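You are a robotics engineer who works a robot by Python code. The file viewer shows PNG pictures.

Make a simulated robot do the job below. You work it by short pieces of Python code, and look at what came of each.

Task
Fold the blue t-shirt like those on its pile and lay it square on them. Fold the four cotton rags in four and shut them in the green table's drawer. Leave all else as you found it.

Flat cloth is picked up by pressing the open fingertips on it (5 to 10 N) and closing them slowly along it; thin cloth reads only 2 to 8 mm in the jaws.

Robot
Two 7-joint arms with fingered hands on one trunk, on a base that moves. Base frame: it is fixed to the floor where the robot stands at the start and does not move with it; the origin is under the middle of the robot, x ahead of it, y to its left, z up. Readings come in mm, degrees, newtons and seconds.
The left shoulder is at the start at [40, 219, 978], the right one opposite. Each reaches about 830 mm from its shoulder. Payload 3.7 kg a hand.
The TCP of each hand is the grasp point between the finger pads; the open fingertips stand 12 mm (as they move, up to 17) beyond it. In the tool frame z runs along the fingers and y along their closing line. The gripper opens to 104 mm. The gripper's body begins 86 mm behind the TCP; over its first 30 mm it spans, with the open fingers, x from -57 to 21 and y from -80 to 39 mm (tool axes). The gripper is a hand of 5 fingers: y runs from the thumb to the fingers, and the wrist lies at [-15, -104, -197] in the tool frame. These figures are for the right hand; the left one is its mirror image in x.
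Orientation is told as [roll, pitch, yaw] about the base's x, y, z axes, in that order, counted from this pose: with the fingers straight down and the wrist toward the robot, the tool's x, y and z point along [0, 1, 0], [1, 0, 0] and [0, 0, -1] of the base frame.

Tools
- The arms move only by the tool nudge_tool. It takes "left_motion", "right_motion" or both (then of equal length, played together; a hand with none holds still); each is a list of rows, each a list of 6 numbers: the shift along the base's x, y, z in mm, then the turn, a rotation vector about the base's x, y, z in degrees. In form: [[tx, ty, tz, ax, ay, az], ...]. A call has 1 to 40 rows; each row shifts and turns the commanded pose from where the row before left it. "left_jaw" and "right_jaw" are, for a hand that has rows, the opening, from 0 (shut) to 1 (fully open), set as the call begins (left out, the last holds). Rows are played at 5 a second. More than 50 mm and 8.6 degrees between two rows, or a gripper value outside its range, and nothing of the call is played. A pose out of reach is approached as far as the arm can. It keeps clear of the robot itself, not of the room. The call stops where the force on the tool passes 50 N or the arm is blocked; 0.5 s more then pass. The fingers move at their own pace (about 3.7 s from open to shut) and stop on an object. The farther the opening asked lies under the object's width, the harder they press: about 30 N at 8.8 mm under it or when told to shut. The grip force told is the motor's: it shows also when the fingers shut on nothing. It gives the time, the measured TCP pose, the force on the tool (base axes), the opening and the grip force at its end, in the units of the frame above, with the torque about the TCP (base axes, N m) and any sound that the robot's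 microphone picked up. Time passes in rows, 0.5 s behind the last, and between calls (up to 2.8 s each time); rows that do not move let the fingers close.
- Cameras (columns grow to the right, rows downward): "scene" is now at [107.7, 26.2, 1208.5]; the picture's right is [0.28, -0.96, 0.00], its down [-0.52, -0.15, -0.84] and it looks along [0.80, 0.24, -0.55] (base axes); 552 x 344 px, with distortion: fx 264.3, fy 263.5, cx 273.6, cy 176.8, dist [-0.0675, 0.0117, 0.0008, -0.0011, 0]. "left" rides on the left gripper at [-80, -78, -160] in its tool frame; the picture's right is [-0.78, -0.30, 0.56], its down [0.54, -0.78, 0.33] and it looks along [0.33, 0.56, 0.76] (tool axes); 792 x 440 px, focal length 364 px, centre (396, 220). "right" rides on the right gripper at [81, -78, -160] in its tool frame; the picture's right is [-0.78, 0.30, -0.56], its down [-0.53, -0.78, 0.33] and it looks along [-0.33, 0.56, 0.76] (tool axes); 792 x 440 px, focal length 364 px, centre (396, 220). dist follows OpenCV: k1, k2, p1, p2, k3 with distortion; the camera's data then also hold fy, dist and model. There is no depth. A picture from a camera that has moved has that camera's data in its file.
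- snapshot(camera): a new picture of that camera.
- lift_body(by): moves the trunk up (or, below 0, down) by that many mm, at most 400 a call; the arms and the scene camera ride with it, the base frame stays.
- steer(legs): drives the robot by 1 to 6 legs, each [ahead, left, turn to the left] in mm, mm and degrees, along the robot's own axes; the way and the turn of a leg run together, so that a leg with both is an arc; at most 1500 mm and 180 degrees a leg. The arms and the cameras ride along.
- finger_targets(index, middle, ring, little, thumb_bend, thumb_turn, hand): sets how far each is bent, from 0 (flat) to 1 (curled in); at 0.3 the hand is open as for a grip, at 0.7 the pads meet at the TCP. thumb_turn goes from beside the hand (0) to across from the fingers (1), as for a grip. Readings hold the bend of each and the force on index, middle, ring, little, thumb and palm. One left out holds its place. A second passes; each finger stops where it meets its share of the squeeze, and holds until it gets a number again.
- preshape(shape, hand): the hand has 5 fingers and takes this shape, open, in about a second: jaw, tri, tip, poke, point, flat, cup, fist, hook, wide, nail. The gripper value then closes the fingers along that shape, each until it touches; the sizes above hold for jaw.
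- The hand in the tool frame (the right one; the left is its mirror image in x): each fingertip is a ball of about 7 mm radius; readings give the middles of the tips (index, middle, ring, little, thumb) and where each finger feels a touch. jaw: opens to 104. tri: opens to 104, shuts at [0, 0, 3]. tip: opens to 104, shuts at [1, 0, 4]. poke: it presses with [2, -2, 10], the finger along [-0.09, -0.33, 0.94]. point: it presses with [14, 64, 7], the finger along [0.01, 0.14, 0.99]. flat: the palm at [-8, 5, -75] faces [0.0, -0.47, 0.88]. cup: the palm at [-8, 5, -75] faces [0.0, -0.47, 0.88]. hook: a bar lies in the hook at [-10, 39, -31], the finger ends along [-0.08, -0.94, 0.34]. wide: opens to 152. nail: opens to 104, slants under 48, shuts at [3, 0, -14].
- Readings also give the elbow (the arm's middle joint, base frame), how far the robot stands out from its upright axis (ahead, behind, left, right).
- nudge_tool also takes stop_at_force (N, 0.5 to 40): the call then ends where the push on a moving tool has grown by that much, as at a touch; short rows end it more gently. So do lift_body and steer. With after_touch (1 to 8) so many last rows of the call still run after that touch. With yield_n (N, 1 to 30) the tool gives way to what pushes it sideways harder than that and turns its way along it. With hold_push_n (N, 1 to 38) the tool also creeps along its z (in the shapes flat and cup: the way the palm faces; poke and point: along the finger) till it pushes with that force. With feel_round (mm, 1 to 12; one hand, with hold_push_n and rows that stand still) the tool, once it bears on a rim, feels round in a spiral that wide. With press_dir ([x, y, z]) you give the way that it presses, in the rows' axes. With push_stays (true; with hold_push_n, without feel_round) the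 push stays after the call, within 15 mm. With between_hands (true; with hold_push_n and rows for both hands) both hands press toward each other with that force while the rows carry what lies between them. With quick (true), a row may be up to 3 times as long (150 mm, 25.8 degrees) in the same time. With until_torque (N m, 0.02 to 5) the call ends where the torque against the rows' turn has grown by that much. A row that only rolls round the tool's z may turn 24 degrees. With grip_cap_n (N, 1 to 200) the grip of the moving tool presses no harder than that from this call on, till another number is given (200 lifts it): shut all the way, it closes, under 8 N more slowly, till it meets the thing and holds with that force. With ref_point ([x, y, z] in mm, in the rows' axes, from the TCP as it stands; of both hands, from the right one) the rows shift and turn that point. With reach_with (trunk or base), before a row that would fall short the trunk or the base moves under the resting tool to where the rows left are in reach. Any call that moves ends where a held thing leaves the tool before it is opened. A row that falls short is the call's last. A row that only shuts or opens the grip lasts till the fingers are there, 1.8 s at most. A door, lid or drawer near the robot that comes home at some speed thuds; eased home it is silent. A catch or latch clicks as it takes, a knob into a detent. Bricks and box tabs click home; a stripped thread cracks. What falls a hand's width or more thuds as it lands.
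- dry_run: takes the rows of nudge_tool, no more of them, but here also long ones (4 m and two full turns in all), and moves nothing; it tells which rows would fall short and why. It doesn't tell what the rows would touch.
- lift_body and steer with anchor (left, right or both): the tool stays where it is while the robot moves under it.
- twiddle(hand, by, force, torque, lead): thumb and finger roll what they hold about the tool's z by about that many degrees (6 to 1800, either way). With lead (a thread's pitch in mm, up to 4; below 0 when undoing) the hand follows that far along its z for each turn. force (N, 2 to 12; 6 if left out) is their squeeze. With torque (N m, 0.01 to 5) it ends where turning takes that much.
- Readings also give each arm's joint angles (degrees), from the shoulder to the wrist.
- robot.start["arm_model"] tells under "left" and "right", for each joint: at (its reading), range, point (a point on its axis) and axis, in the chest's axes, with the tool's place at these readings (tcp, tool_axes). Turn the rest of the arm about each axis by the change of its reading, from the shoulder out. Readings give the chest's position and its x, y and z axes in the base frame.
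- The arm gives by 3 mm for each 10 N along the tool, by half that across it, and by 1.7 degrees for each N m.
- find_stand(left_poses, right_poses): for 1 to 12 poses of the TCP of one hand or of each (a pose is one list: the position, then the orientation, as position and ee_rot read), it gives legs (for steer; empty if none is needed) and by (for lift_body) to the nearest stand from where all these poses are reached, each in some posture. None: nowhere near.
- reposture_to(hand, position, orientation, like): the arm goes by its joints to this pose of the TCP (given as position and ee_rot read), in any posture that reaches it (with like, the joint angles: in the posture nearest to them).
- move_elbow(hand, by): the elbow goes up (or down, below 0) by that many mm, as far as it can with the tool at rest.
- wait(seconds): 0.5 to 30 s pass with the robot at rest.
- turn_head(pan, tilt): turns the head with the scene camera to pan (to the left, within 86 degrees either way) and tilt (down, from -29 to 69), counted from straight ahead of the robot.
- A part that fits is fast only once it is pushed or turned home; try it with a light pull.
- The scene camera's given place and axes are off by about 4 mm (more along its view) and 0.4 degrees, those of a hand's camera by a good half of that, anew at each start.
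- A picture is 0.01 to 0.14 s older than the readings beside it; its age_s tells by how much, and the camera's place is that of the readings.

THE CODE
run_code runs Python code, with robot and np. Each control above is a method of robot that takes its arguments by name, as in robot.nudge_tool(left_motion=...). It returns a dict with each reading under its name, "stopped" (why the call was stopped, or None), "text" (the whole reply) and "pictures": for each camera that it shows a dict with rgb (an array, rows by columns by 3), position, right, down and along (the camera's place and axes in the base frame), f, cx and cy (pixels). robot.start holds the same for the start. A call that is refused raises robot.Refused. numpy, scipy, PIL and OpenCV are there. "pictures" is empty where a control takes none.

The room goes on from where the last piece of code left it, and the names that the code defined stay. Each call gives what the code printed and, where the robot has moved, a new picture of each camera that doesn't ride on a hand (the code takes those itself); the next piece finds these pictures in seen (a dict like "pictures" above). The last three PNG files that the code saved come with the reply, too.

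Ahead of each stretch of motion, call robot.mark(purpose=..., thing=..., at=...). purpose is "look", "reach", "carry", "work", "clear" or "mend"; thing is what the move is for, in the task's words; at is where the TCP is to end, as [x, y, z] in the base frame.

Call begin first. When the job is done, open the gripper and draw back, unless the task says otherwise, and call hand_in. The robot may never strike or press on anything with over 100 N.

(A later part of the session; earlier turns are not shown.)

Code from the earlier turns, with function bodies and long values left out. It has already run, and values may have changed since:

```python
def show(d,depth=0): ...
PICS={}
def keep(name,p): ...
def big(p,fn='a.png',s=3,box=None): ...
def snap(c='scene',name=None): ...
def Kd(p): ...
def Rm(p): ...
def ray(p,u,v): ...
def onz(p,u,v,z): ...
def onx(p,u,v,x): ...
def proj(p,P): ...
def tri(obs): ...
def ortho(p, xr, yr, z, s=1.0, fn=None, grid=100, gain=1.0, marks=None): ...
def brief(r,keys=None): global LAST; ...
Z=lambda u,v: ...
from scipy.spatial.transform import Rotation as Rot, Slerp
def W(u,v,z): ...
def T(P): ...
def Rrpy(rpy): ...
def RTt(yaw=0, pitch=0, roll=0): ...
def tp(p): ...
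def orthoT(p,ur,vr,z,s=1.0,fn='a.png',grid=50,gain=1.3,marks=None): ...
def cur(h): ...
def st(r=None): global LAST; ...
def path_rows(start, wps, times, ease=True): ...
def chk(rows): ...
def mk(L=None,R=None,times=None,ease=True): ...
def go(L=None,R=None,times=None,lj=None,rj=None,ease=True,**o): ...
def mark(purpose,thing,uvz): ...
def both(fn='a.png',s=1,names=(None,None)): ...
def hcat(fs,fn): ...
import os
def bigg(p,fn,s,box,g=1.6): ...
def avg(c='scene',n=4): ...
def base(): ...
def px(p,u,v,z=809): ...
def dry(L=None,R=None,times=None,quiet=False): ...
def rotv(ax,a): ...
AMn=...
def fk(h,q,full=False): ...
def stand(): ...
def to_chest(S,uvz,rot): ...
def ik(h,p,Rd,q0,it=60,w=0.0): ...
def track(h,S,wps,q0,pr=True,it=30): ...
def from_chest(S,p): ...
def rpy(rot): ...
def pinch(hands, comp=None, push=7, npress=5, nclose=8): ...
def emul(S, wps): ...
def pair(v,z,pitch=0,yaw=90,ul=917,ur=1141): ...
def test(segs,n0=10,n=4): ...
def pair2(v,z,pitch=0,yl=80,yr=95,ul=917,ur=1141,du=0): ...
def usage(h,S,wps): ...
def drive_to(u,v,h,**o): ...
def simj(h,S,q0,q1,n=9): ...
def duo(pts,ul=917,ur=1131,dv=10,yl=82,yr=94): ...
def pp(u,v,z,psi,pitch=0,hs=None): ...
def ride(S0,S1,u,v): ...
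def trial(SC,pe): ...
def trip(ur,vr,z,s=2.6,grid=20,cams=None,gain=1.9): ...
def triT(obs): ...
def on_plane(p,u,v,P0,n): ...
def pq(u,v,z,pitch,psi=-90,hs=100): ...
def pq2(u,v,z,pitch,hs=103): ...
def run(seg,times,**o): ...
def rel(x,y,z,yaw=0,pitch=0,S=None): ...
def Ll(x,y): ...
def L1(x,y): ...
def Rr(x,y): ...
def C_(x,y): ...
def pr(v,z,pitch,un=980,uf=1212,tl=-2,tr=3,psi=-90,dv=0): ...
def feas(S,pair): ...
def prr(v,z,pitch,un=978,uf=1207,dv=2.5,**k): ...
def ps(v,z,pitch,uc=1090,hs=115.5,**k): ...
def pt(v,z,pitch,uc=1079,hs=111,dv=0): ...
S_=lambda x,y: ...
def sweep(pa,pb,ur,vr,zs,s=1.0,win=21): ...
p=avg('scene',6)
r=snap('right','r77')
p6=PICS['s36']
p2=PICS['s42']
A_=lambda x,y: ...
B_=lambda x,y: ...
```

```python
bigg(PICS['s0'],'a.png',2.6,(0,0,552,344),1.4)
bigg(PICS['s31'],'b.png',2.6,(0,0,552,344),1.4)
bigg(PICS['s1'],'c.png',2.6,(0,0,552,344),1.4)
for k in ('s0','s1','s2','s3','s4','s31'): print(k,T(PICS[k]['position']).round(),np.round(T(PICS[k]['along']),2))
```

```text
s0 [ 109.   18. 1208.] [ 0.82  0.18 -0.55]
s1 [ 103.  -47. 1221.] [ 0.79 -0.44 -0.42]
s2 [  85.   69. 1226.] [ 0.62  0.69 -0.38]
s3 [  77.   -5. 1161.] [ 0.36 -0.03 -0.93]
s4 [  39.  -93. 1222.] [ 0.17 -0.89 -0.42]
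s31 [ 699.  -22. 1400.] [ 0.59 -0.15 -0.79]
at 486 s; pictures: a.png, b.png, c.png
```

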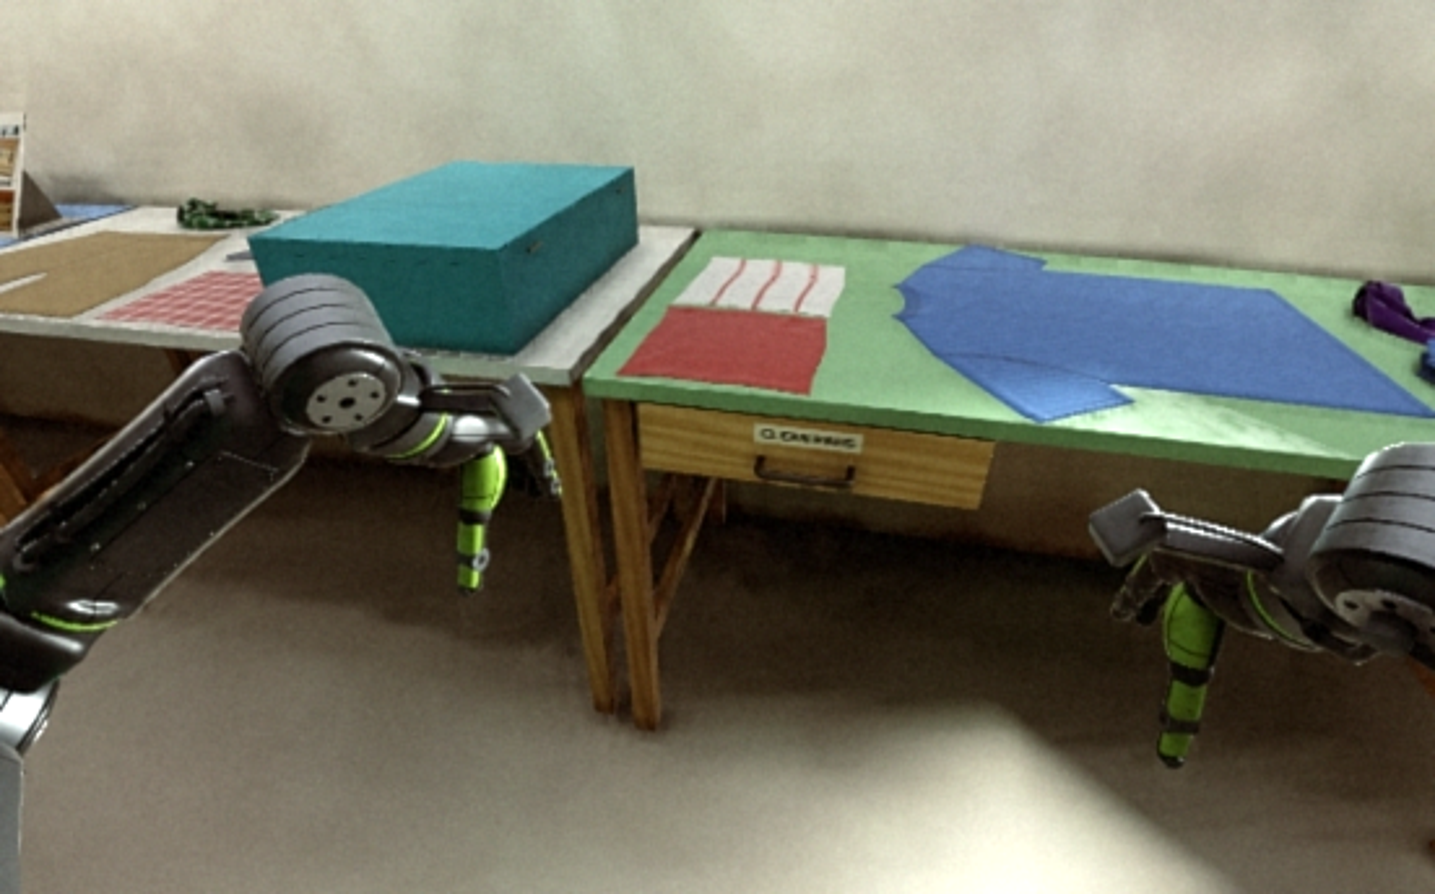

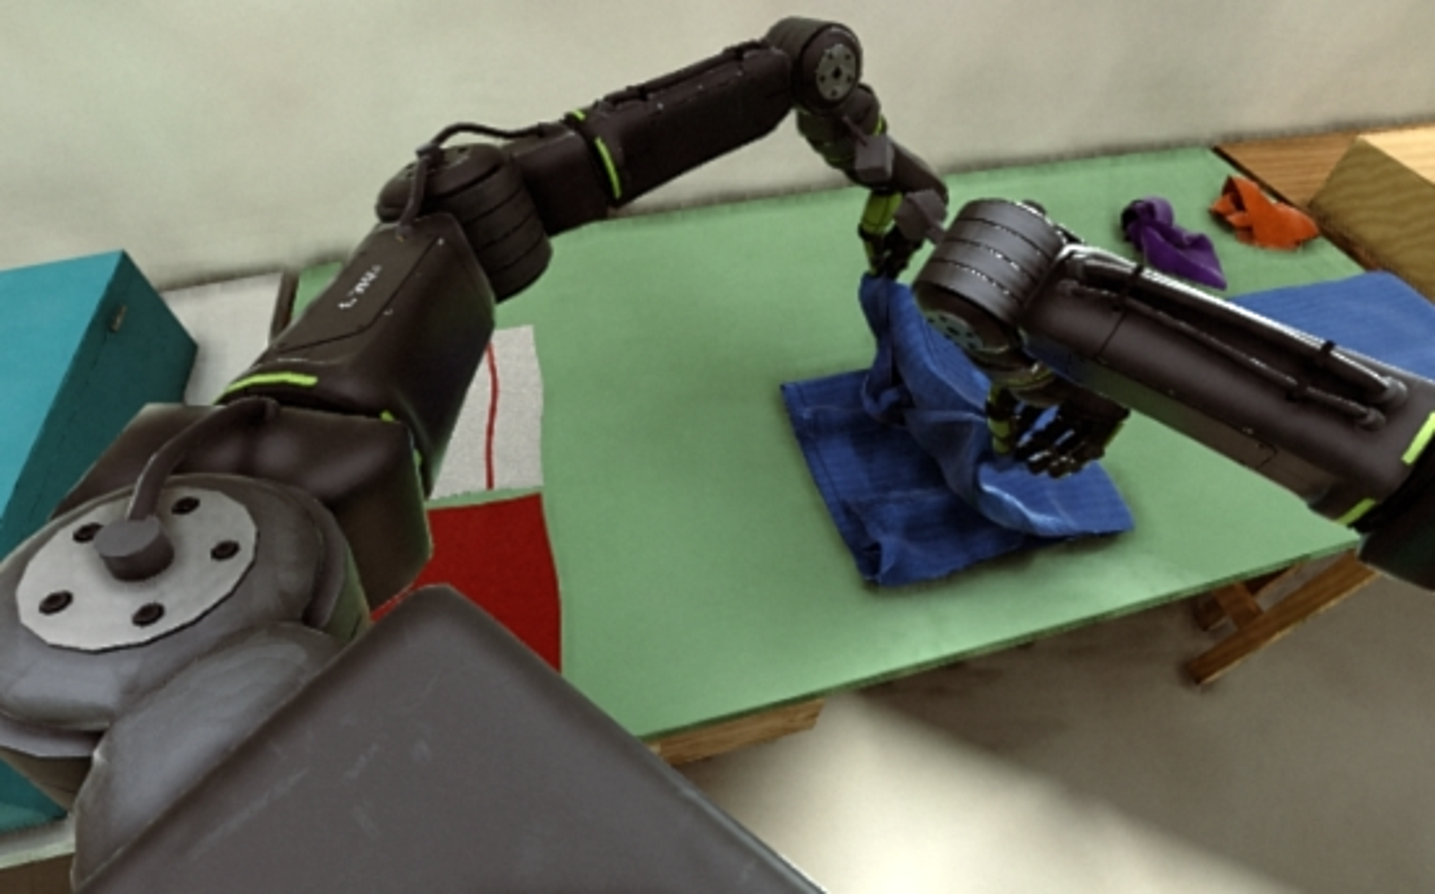

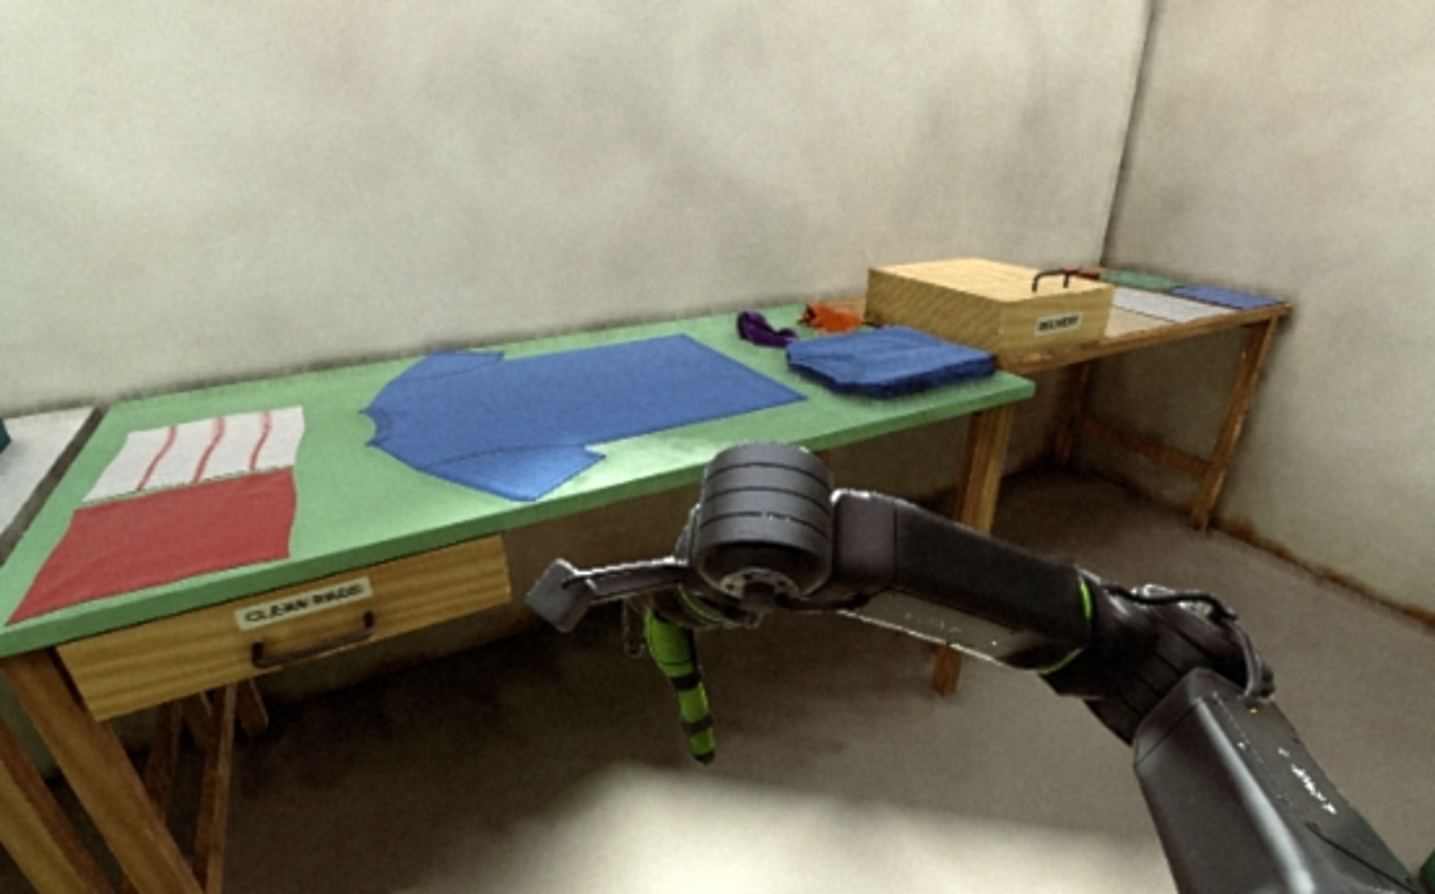

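```python
import time
bigg(PICS['s0'],'a.png',3,(0,0,552,344),1.3)
p=avg('scene',6); PICS['s43']=p
bigg(p,'b.png',3,(0,0,552,344),1.3)
bigg(PICS['s1'],'c.png',3,(0,0,552,344),1.3)
```

```text
at 488 s; pictures: a.png, b.png, c.png
```

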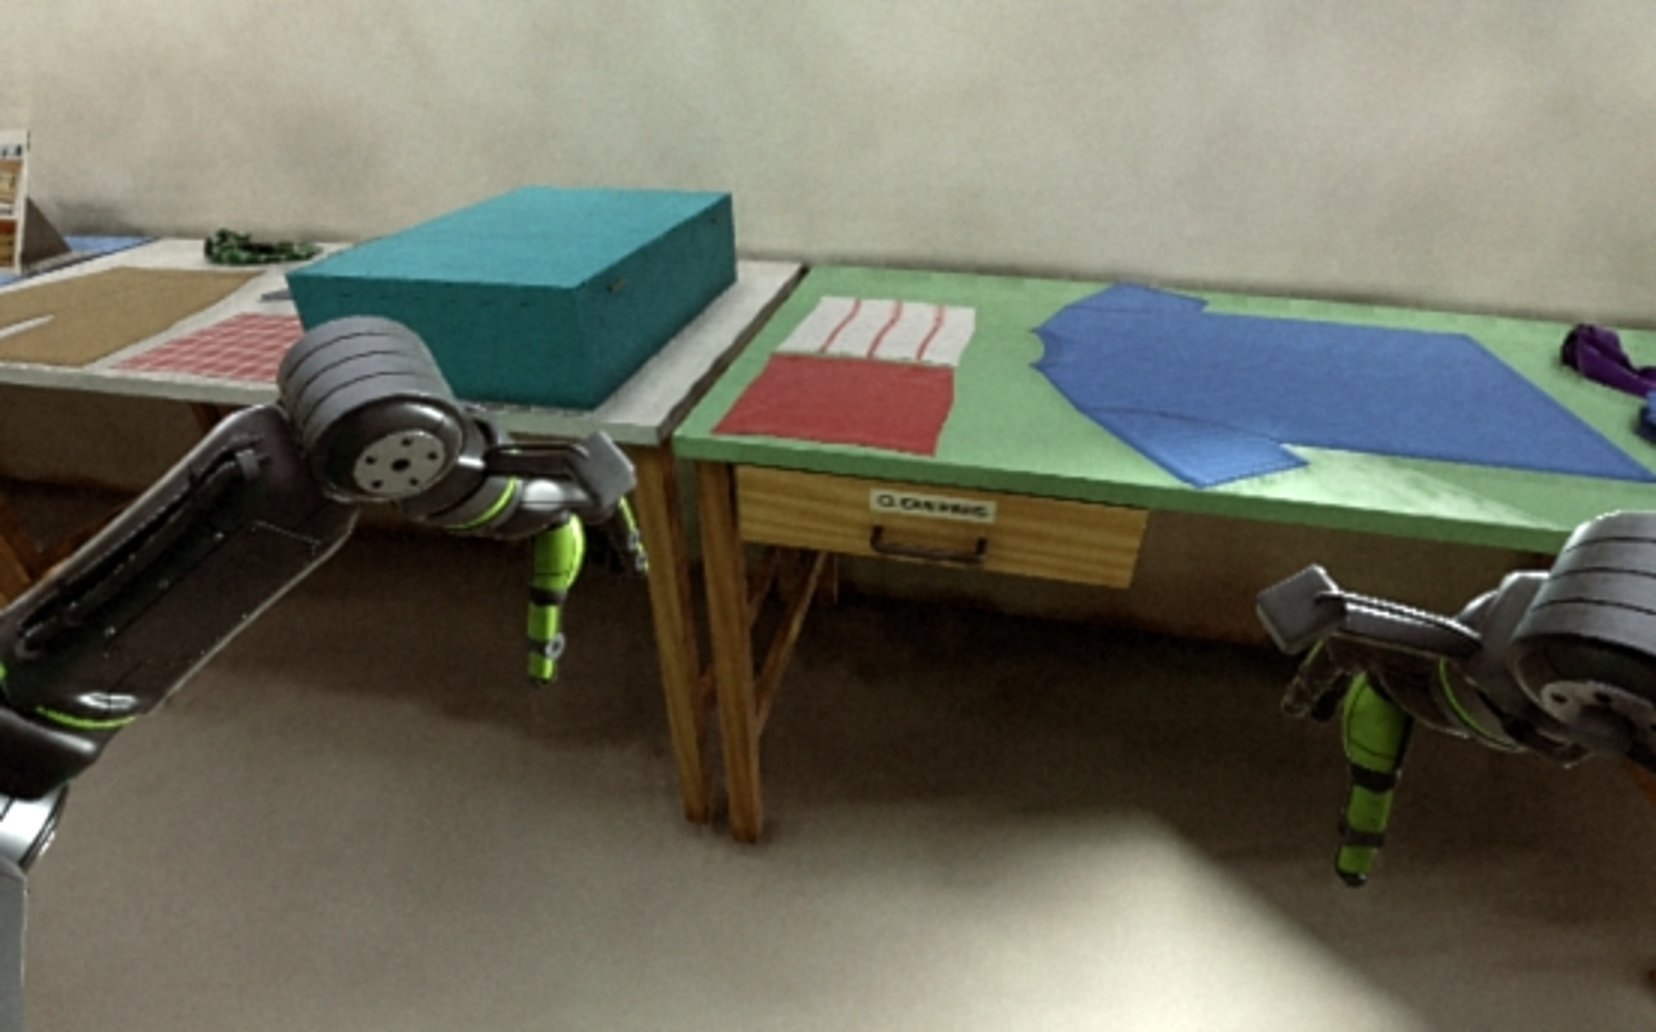

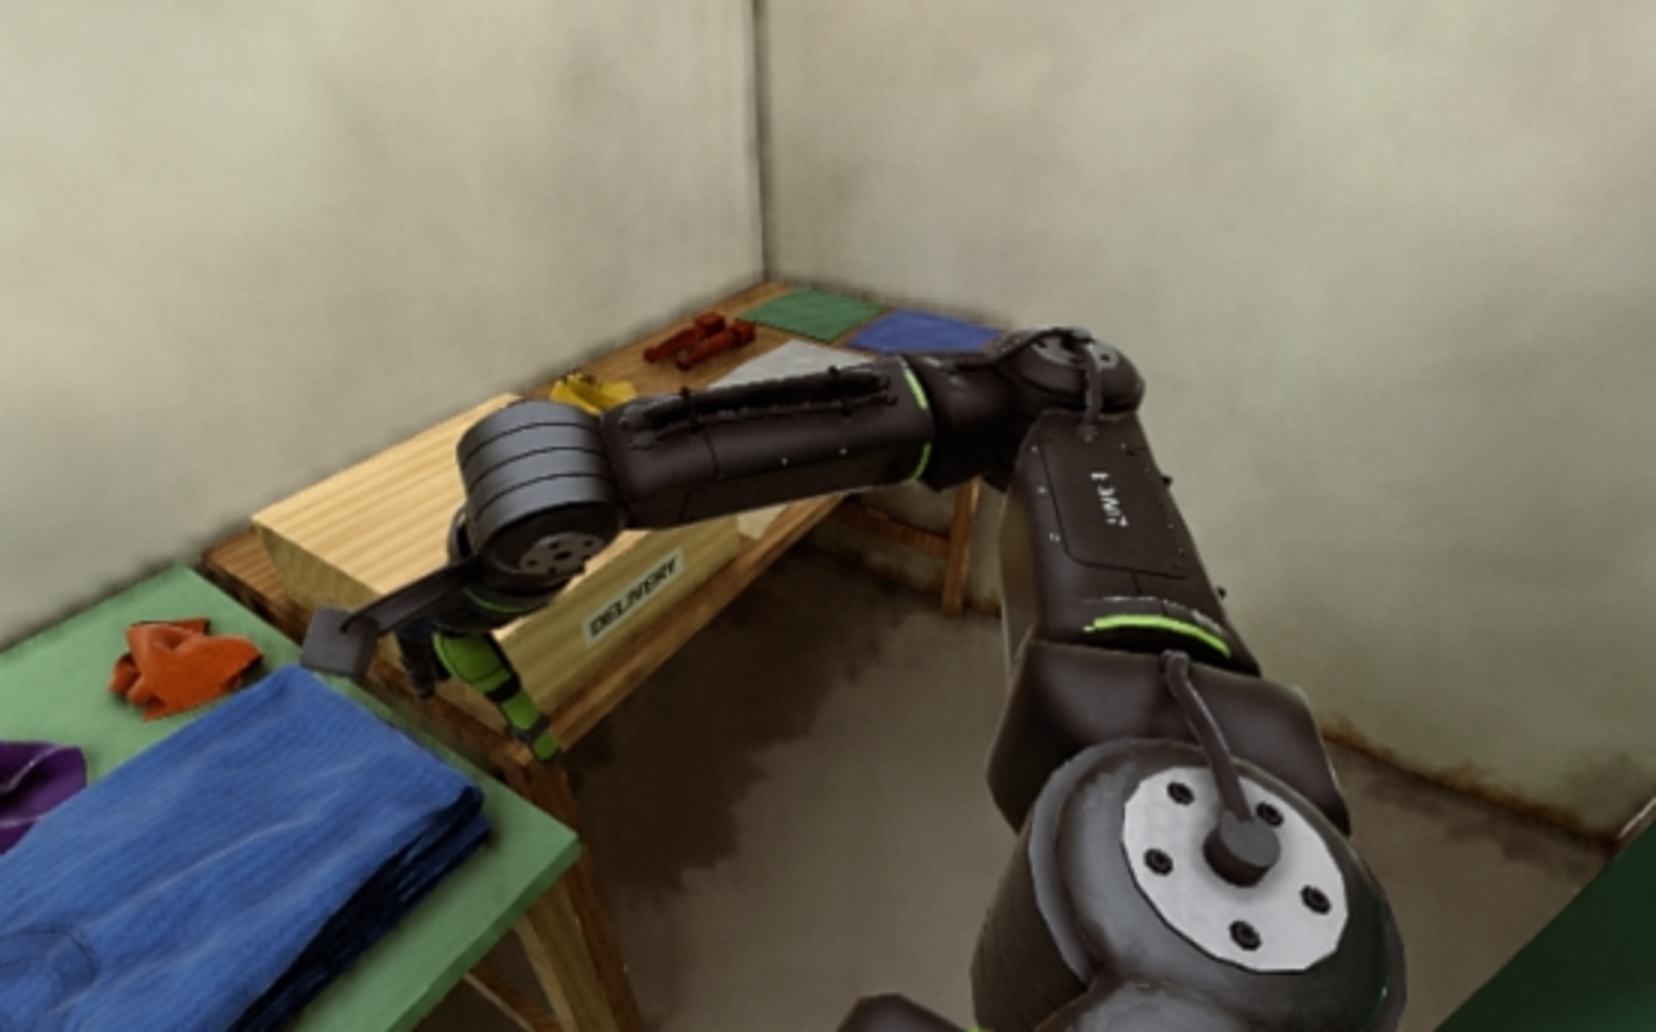

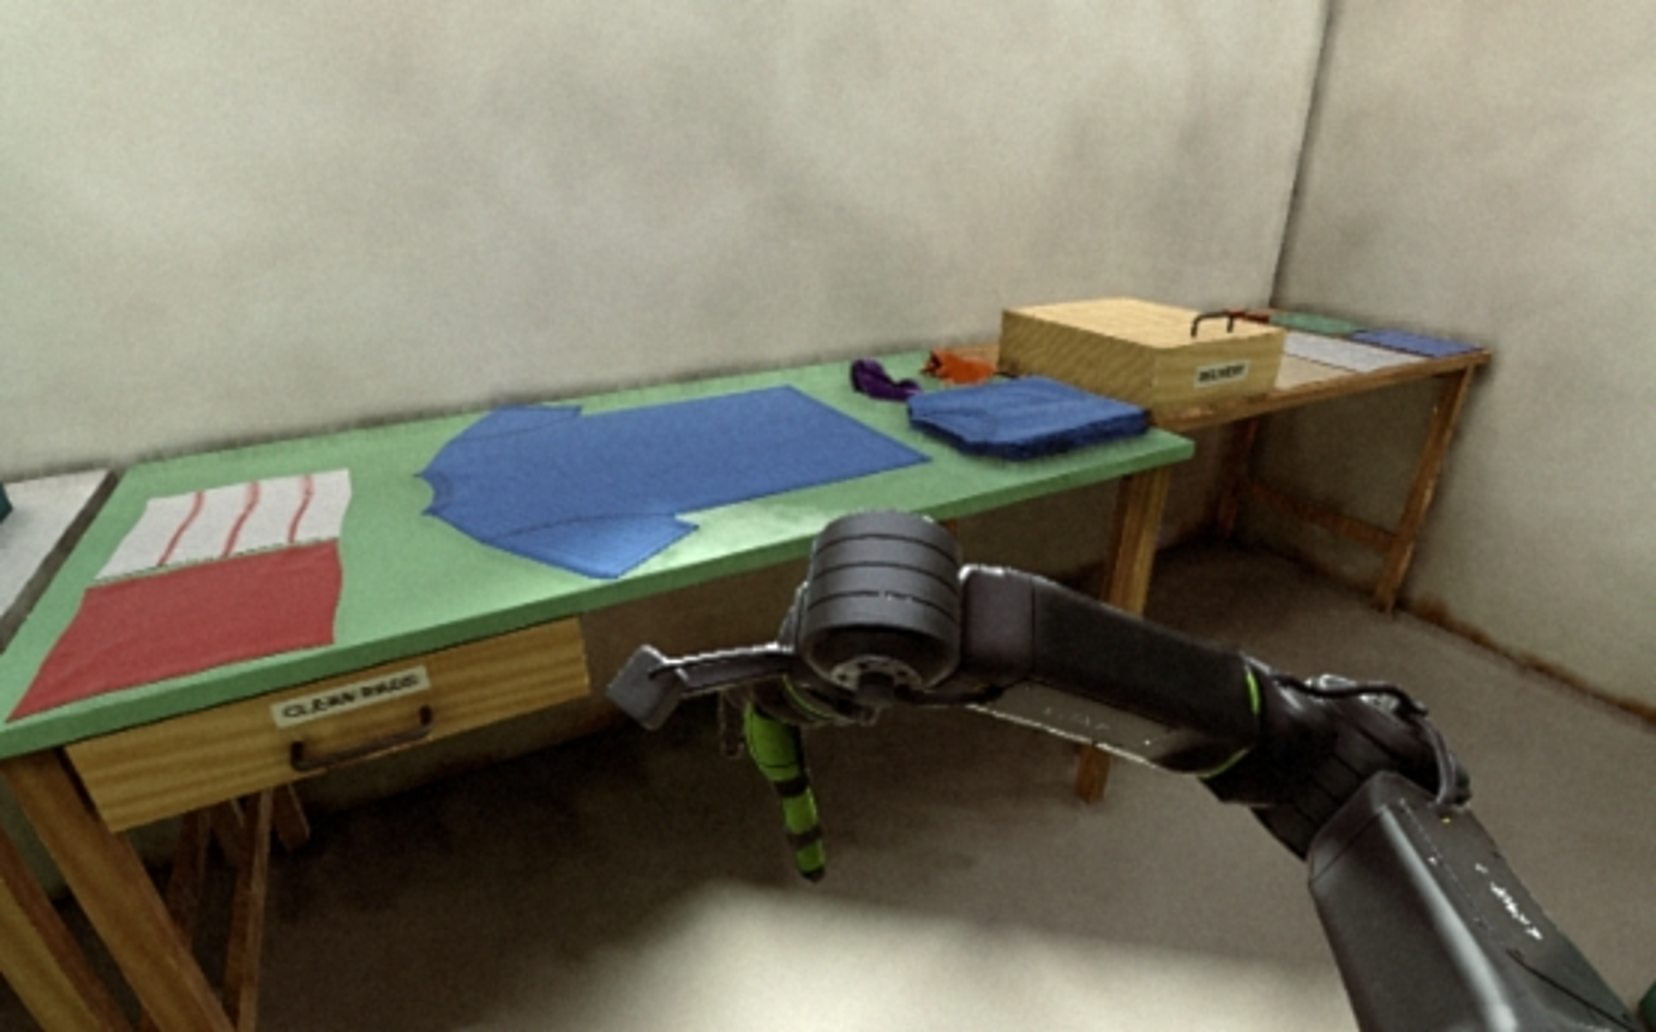

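```python
p=PICS['s0']; q=PICS['s1']
for z in (806,830):
    print(z,[px(p,c/3,r/3,z) for c,r in [(590,410),(737,280),(660,428),(803,263),(678,434),(812,266)]])
print('red',[px(p,c/3,r/3,808) for c,r in [(712,432),(935,455),(955,368),(775,353)]])
print('striped',[px(p,c/3,r/3,808) for c,r in [(778,349),(957,364),(975,308),(822,297)]])
def onu(p,c,r,u):
    o=T(p['position']); d=T(ray(p,c,r)); return (o+d*(u-o[0])/d[0]).round()
b=px(p,590/3,410/3,806); print('box top',onu(p,580/3,290/3,b[0]))
for u in (866,880,895):
    print(u,'drawer',[onu(p,c/3,r/3,u) for c,r in [(735,467),(742,541),(1130,587),(1147,512),(877,528),(983,540)]])
print(stand(), robot.start['chest position'] if 'chest position' in robot.start else None)
for h in ('left','right'): print(h,AMn[h]['rg'].tolist(),AMn[h]['pt'].round().tolist())
bigg(p,'a.png',8,(225,135,395,215),1.6)
```

```text
806 [array([916.8, 482.7, 806. ]), array([1504.4,  478.8,  806. ]), array([886.7, 378.9, 806. ]), array([1647.9,  388.4,  806. ]), array([876. , 352.5, 806. ]), array([1629.5,  366.1,  806. ])]
830 [array([868.6, 455. , 830. ]), array([1421.2,  451.3,  830. ]), array([840.3, 357.4, 830. ]), array([1556.2,  366.4,  830. ]), array([830.3, 332.6, 830. ]), array([1538.8,  345.4,  830. ])]
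red [array([885.2, 314.5, 808. ]), array([882.8,  59.4, 808. ]), array([1145. ,   56.4,  808. ]), array([1147.1,  310.3,  808. ])]
striped [array([1163.7,  310.3,  808. ]), array([1160.6,   54.8,  808. ]), array([1423.2,   43.1,  808. ]), array([1426. ,  302.4,  808. ])]
box top [917. 471. 955.]
866 drawer [array([866., 283., 776.]), array([866., 280., 675.]), array([ 866., -171.,  677.]), array([ 866., -168.,  775.]), array([866., 117., 716.]), array([866.,  -3., 716.])]
880 drawer [array([880., 288., 768.]), array([880., 285., 665.]), array([ 880., -175.,  667.]), array([ 880., -172.,  767.]), array([880., 119., 707.]), array([880.,  -3., 707.])]
895 drawer [array([895., 293., 760.]), array([895., 290., 654.]), array([ 895., -178.,  657.]), array([ 895., -175.,  759.]), array([895., 121., 697.]), array([895.,  -4., 698.])]
(np.float64(393.9878907296513), np.float64(-878.9153098896392), -0.30000000000000027, np.float64(1198.4999999999998)) [0.9, 0.2, 977.4]
left [[-66.0, 170.0], [-23.0, 147.0], [-147.0, 147.0], [2.0, 144.0], [-164.0, 164.0], [-115.0, 115.0], [-172.0, 172.0]] [[39.0, 150.0, 1.0], [39.0, 219.0, 1.0], [78.0, 302.0, -23.0], [187.0, 491.0, -69.0], [251.0, 441.0, -18.0], [353.0, 307.0, 89.0], [386.0, 307.0, 46.0]]
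right [[-66.0, 170.0], [-23.0, 147.0], [-147.0, 147.0], [2.0, 144.0], [-164.0, 164.0], [-115.0, 115.0], [-172.0, 172.0]] [[39.0, -151.0, 1.0], [39.0, -220.0, 0.0], [102.0, -288.0, -19.0], [265.0, -435.0, -58.0], [306.0, -360.0, -14.0], [352.0, -188.0, 75.0], [386.0, -188.0, 31.0]]
at 488 s; pictures: a.png
```

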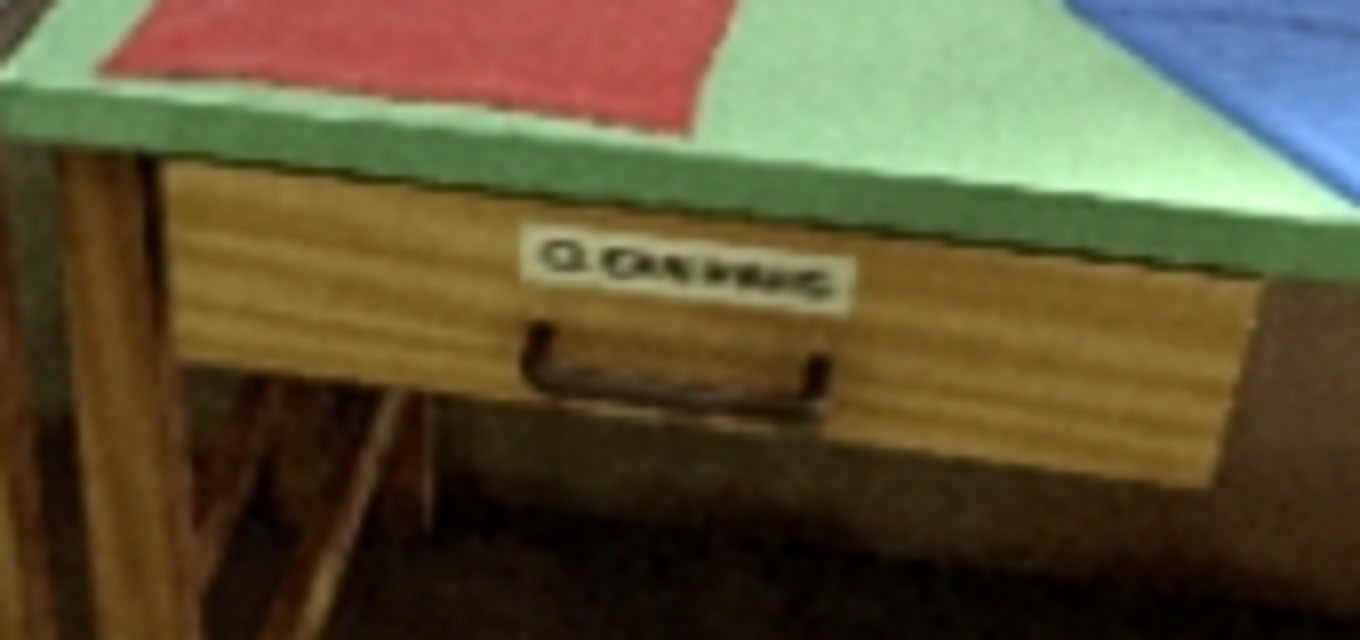

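```python
def trk(h,S,wps,q0=None):
    q=np.array(q0 if q0 is not None else LAST[h+'_joint angles'],float); out=[]
    Rh=Rot.from_euler('z',S[2],degrees=True)
    for w in wps:
        p,Rd=to_chest(S,*w); q,e,ea,pts=ik(h,p,Rd,q,30)
        P=Rh.apply(pts)+[S[0],S[1],S[3]]
        print(h[0],np.round(w[0]),q.round(),'err',round(e),round(ea),'elbow',P[3].round(),'wrist',P[5].round())
    return q
for S in [(585,90,0,1198),(585,90,0,1130)]:
    print(S)
    for h,dv in (('left',100),('right',-100)):
        trk(h,S,[((1015,184+dv,817),RTt(0,0)),((1100,184+dv,950),RTt(0,-20)),((990,184+dv,825),RTt(0,-20)),((1293,177+dv,817),RTt(0,-5)),((1293,177+dv,950),RTt(0,-20))])
```

```text
(585, 90, 0, 1198)
l [1015  284  817] [ 43.  54. -73. 120.  21. -70.  72.] err 0 0 elbow [ 768.  552. 1055.] wrist [ 911.  299. 1014.]
l [1100  284  950] [ 51.  53. -65. 123.  15. -72.  70.] err 0 0 elbow [ 788.  553. 1078.] wrist [ 934.  299. 1100.]
l [990 284 825] [ 21.  56. -66. 129. -16. -68.  83.] err 0 0 elbow [ 700.  561. 1021.] wrist [824. 299. 975.]
l [1293  277  817] [ 62.  17. -64.  43.  38. -43.  33.] err 0 0 elbow [ 899.  386. 1060.] wrist [1172.  292. 1004.]
l [1293  277  950] [ 63.  30. -61.  73.  24. -52.  48.] err 0 0 elbow [ 881.  450. 1078.] wrist [1127.  292. 1100.]
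r [1015   84  817] [ 60.  20. -93. 107.  22. -86.  91.] err 0 0 elbow [ 886. -222. 1044.] wrist [ 911.   69. 1014.]
r [1100   84  950] [ 68.  21. -85. 110.  12. -91.  85.] err 0 0 elbow [ 906. -223. 1084.] wrist [ 934.   69. 1100.]
r [990  84 825] [ 29.  20. -77. 115. -23. -90.  77.] err 0 0 elbow [ 777. -218.  934.] wrist [824.  69. 975.]
r [1293   77  817] [ 69. -15. -62.   8.  29. -37.  38.] err 1 0 elbow [ 908.  -30. 1098.] wrist [1171.   62. 1004.]
r [1293   77  950] [ 68.   7. -70.  60.  15. -59.  61.] err 0 0 elbow [ 922. -147. 1089.] wrist [1127.   62. 1100.]
(585, 90, 0, 1130)
l [1015  284  817] [ 54.  57. -74. 127.  31. -77.  72.] err 0 0 elbow [ 782.  563. 1024.] wrist [ 911.  299. 1014.]
l [1100  284  950] [ 66.  55. -69. 126.  27. -76.  70.] err 0 0 elbow [ 805.  559. 1058.] wrist [ 934.  299. 1100.]
l [990 284 825] [ 35.  61. -71. 139.  -5. -76.  82.] err 0 0 elbow [728. 576. 993.] wrist [824. 299. 975.]
l [1293  277  817] [ 67.  22. -66.  54.  42. -52.  36.] err 0 0 elbow [ 904.  411. 1021.] wrist [1172.  292. 1004.]
l [1293  277  950] [ 71.  31. -63.  76.  32. -58.  47.] err 0 0 elbow [ 892.  459. 1048.] wrist [1127.  292. 1100.]
r [1015   84  817] [ 74.  21. -97. 114.  35. -89.  97.] err 0 0 elbow [ 916. -223. 1045.] wrist [ 911.   69. 1014.]
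r [1100   84  950] [ 87.  21. -93. 113.  29. -91.  93.] err 0 0 elbow [ 927. -224. 1114.] wrist [ 934.   69. 1100.]
r [990  84 825] [  54.   20.  -91.  124.   -4. -104.   90.] err 0 0 elbow [ 869. -220.  950.] wrist [824.  69. 975.]
r [1293   77  817] [ 72.  -3. -74.  35.  37. -53.  48.] err 0 0 elbow [ 926.  -95. 1040.] wrist [1172.   62. 1004.]
r [1293   77  950] [ 78.   8. -74.  64.  25. -64.  61.] err 0 0 elbow [ 935. -157. 1069.] wrist [1127.   62. 1100.]
at 488 s; pictures: none, as the robot has not moved
```

```python
mark('reach','red cotton rag',(1005,310,1050))
r=robot.turn_head(pan=10,tilt=48); st(r)
r=drive_to(590,60,0)
p=avg('scene',3); PICS['s44']=p
bigg(p,'a.png',3,(0,0,552,344),1.3)
both('b.png',1,('l78','r78'))
orthoT(p,(850,1500),(-150,400),808,1.6,'c.png',grid=50)
```

```text
t=490.0 stopped=None base(u,v,h)=[ 388. -880.],-0.3 chestz=1198.5
  left: [ 797.  -629.1 1050.6] rot [-0.1  4.9 -0.4] F [-0.3, -0.2, -0.1] w 23.6 g 0.1 ff [0.1, 0.0, 0.0, 0.0, 0.0, 0.0] elbow [ 564. -372. 1172.]
  right: [  829.6 -1130.4  1040.6] rot [-0.2  0.4  0. ] F [0.3, 0.2, 0.6] w 98.0 g 0.0 ff [0.0, 0.0, 0.0, 0.1, 0.0, 0.1] elbow [  562. -1388.  1212.]
leg [1.992e+02 9.409e+02 3.000e-01]
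t=495.3 stopped=None base(u,v,h)=[588.  67.],0.9 chestz=1198.6
  left: [ 985.   328.4 1050.2] rot [-0.2  4.9  0.7] F [0.1, 0.2, -0.7] w 23.6 g 0.1 ff [0.0, 0.1, 0.1, 0.1, 0.0, 0.0] elbow [ 747.  580. 1172.]
  right: [1026.8 -172.2 1040.7] rot [-0.3  0.4  1.1] F [0.2, 0.4, 0.2] w 98.0 g 0.0 ff [0.0, 0.1, 0.0, 0.0, 0.0, 0.0] elbow [ 764. -436. 1212.]
at 496 s; pictures: scene, a.png, b.png, c.png
```

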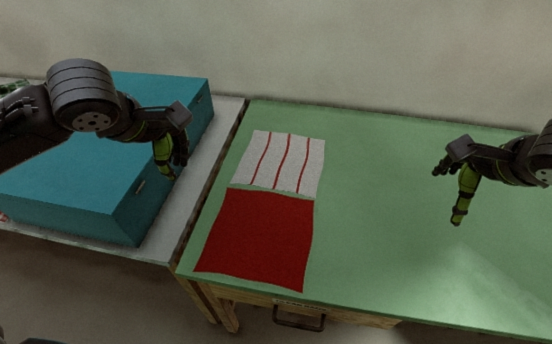

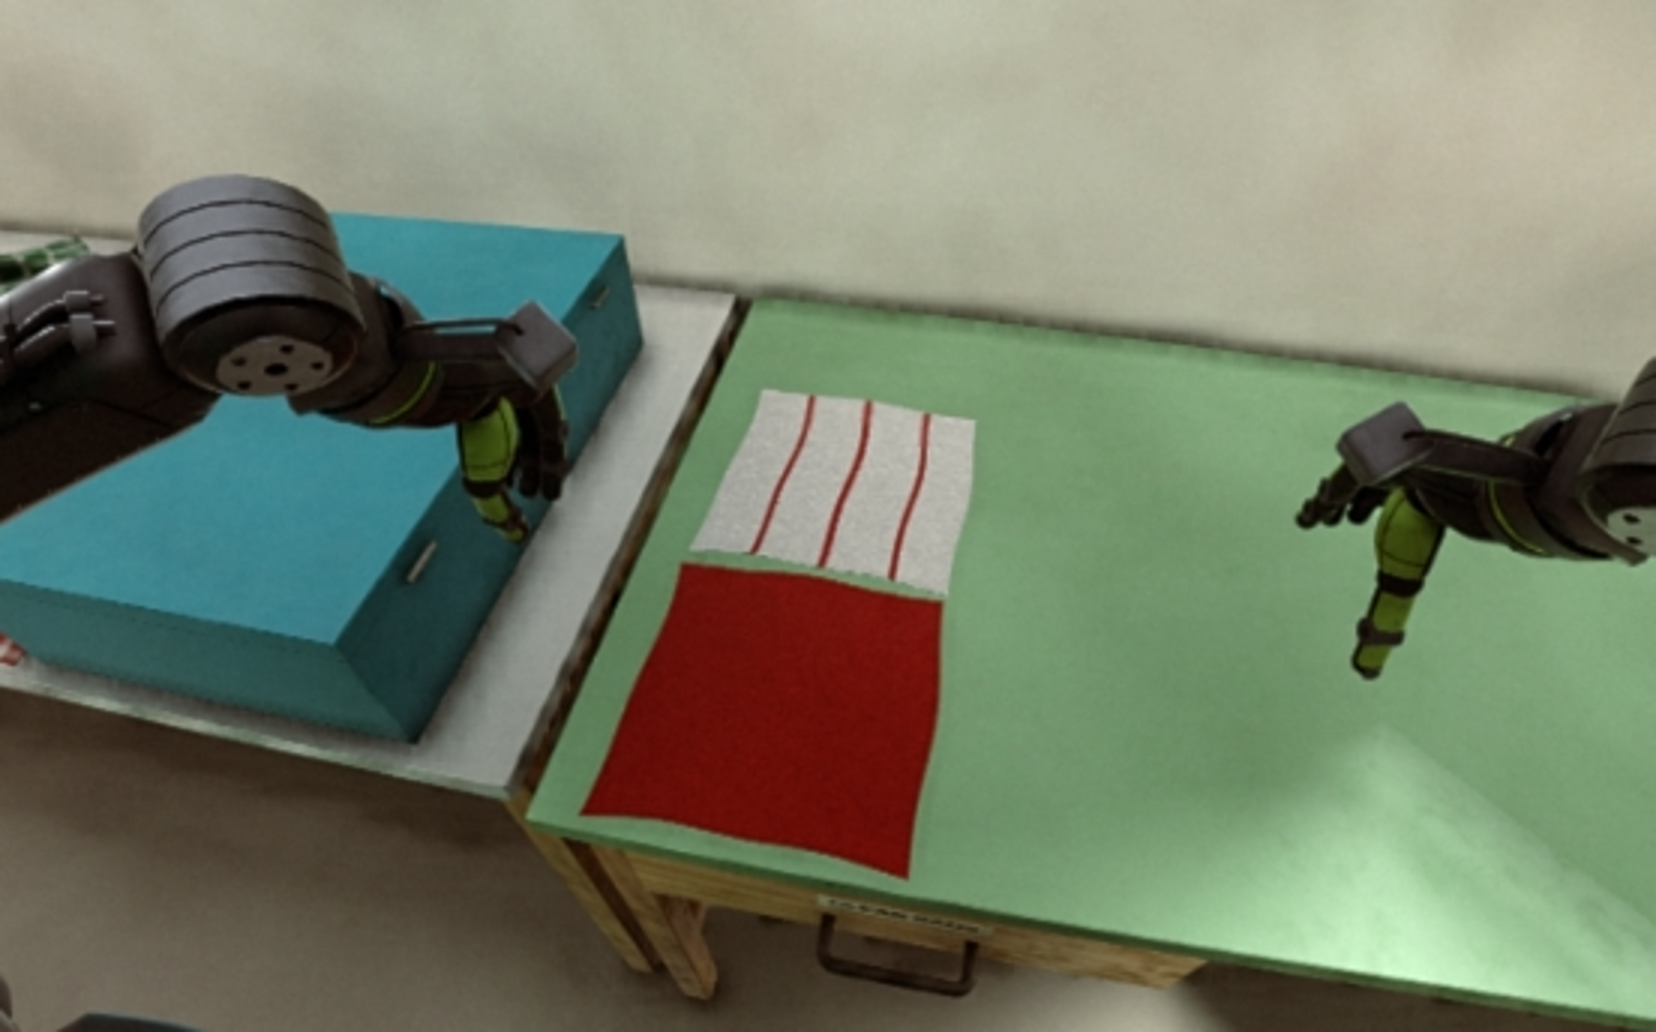

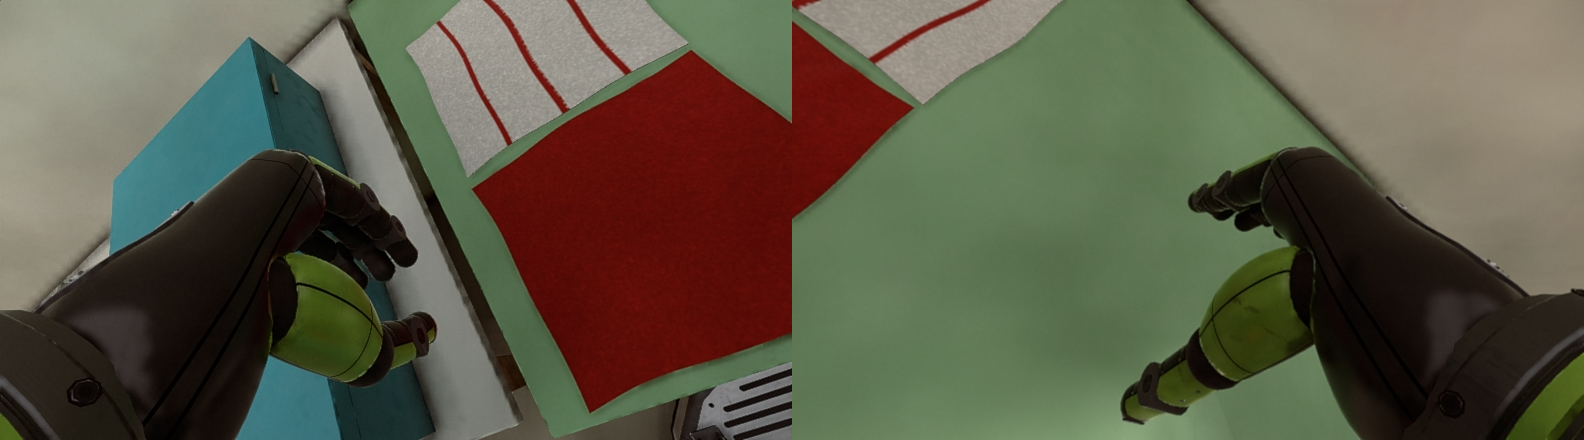

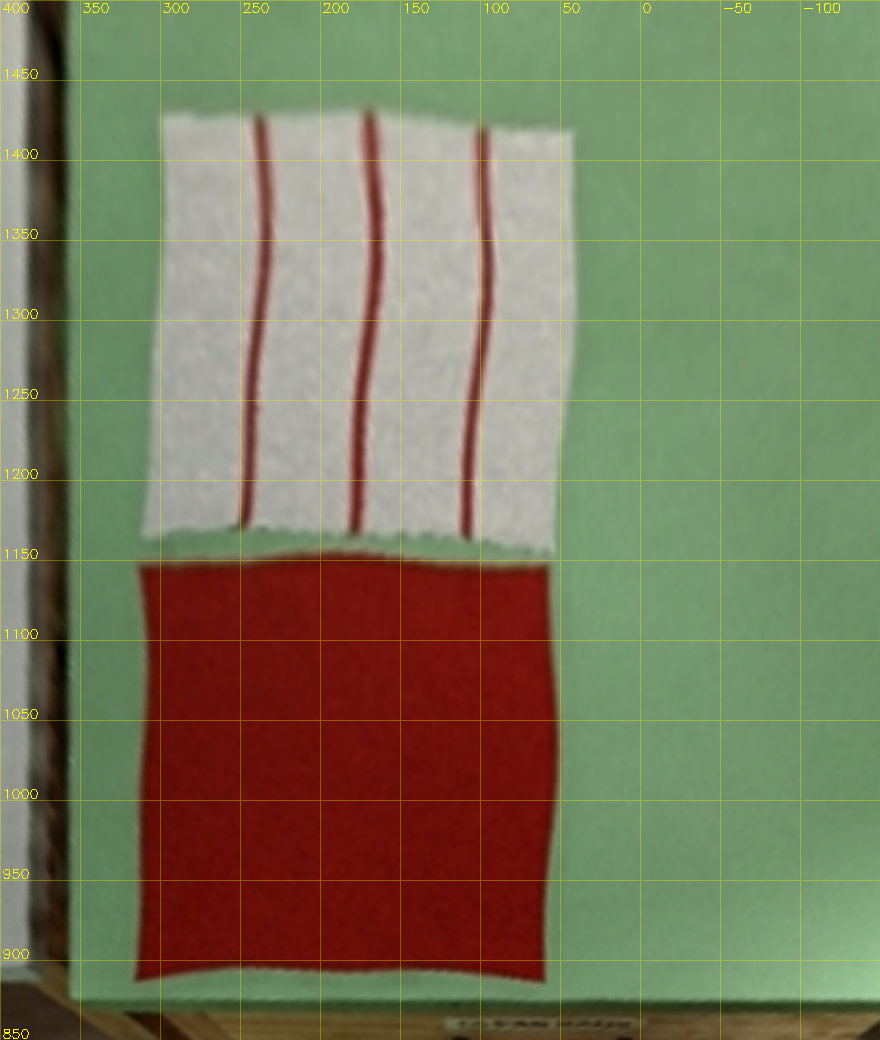

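```python
trip((850,1480),(0,380),808,s=1.5,grid=50,cams=(PICS['s44'],PICS['l78'],PICS['r78']),gain=1.5)
p=PICS['s44']; s0=PICS['s0']; s1=PICS['s1']
bigg(p,'b.png',10,(255,280,415,344),1.8)
print(px(p,415/3,742/3,806),px(p,527/3,820/3,806))
```

```text
[918.  474.2 806. ] [874.8 353.5 806. ]
at 496 s; pictures: a.png, b.png
```

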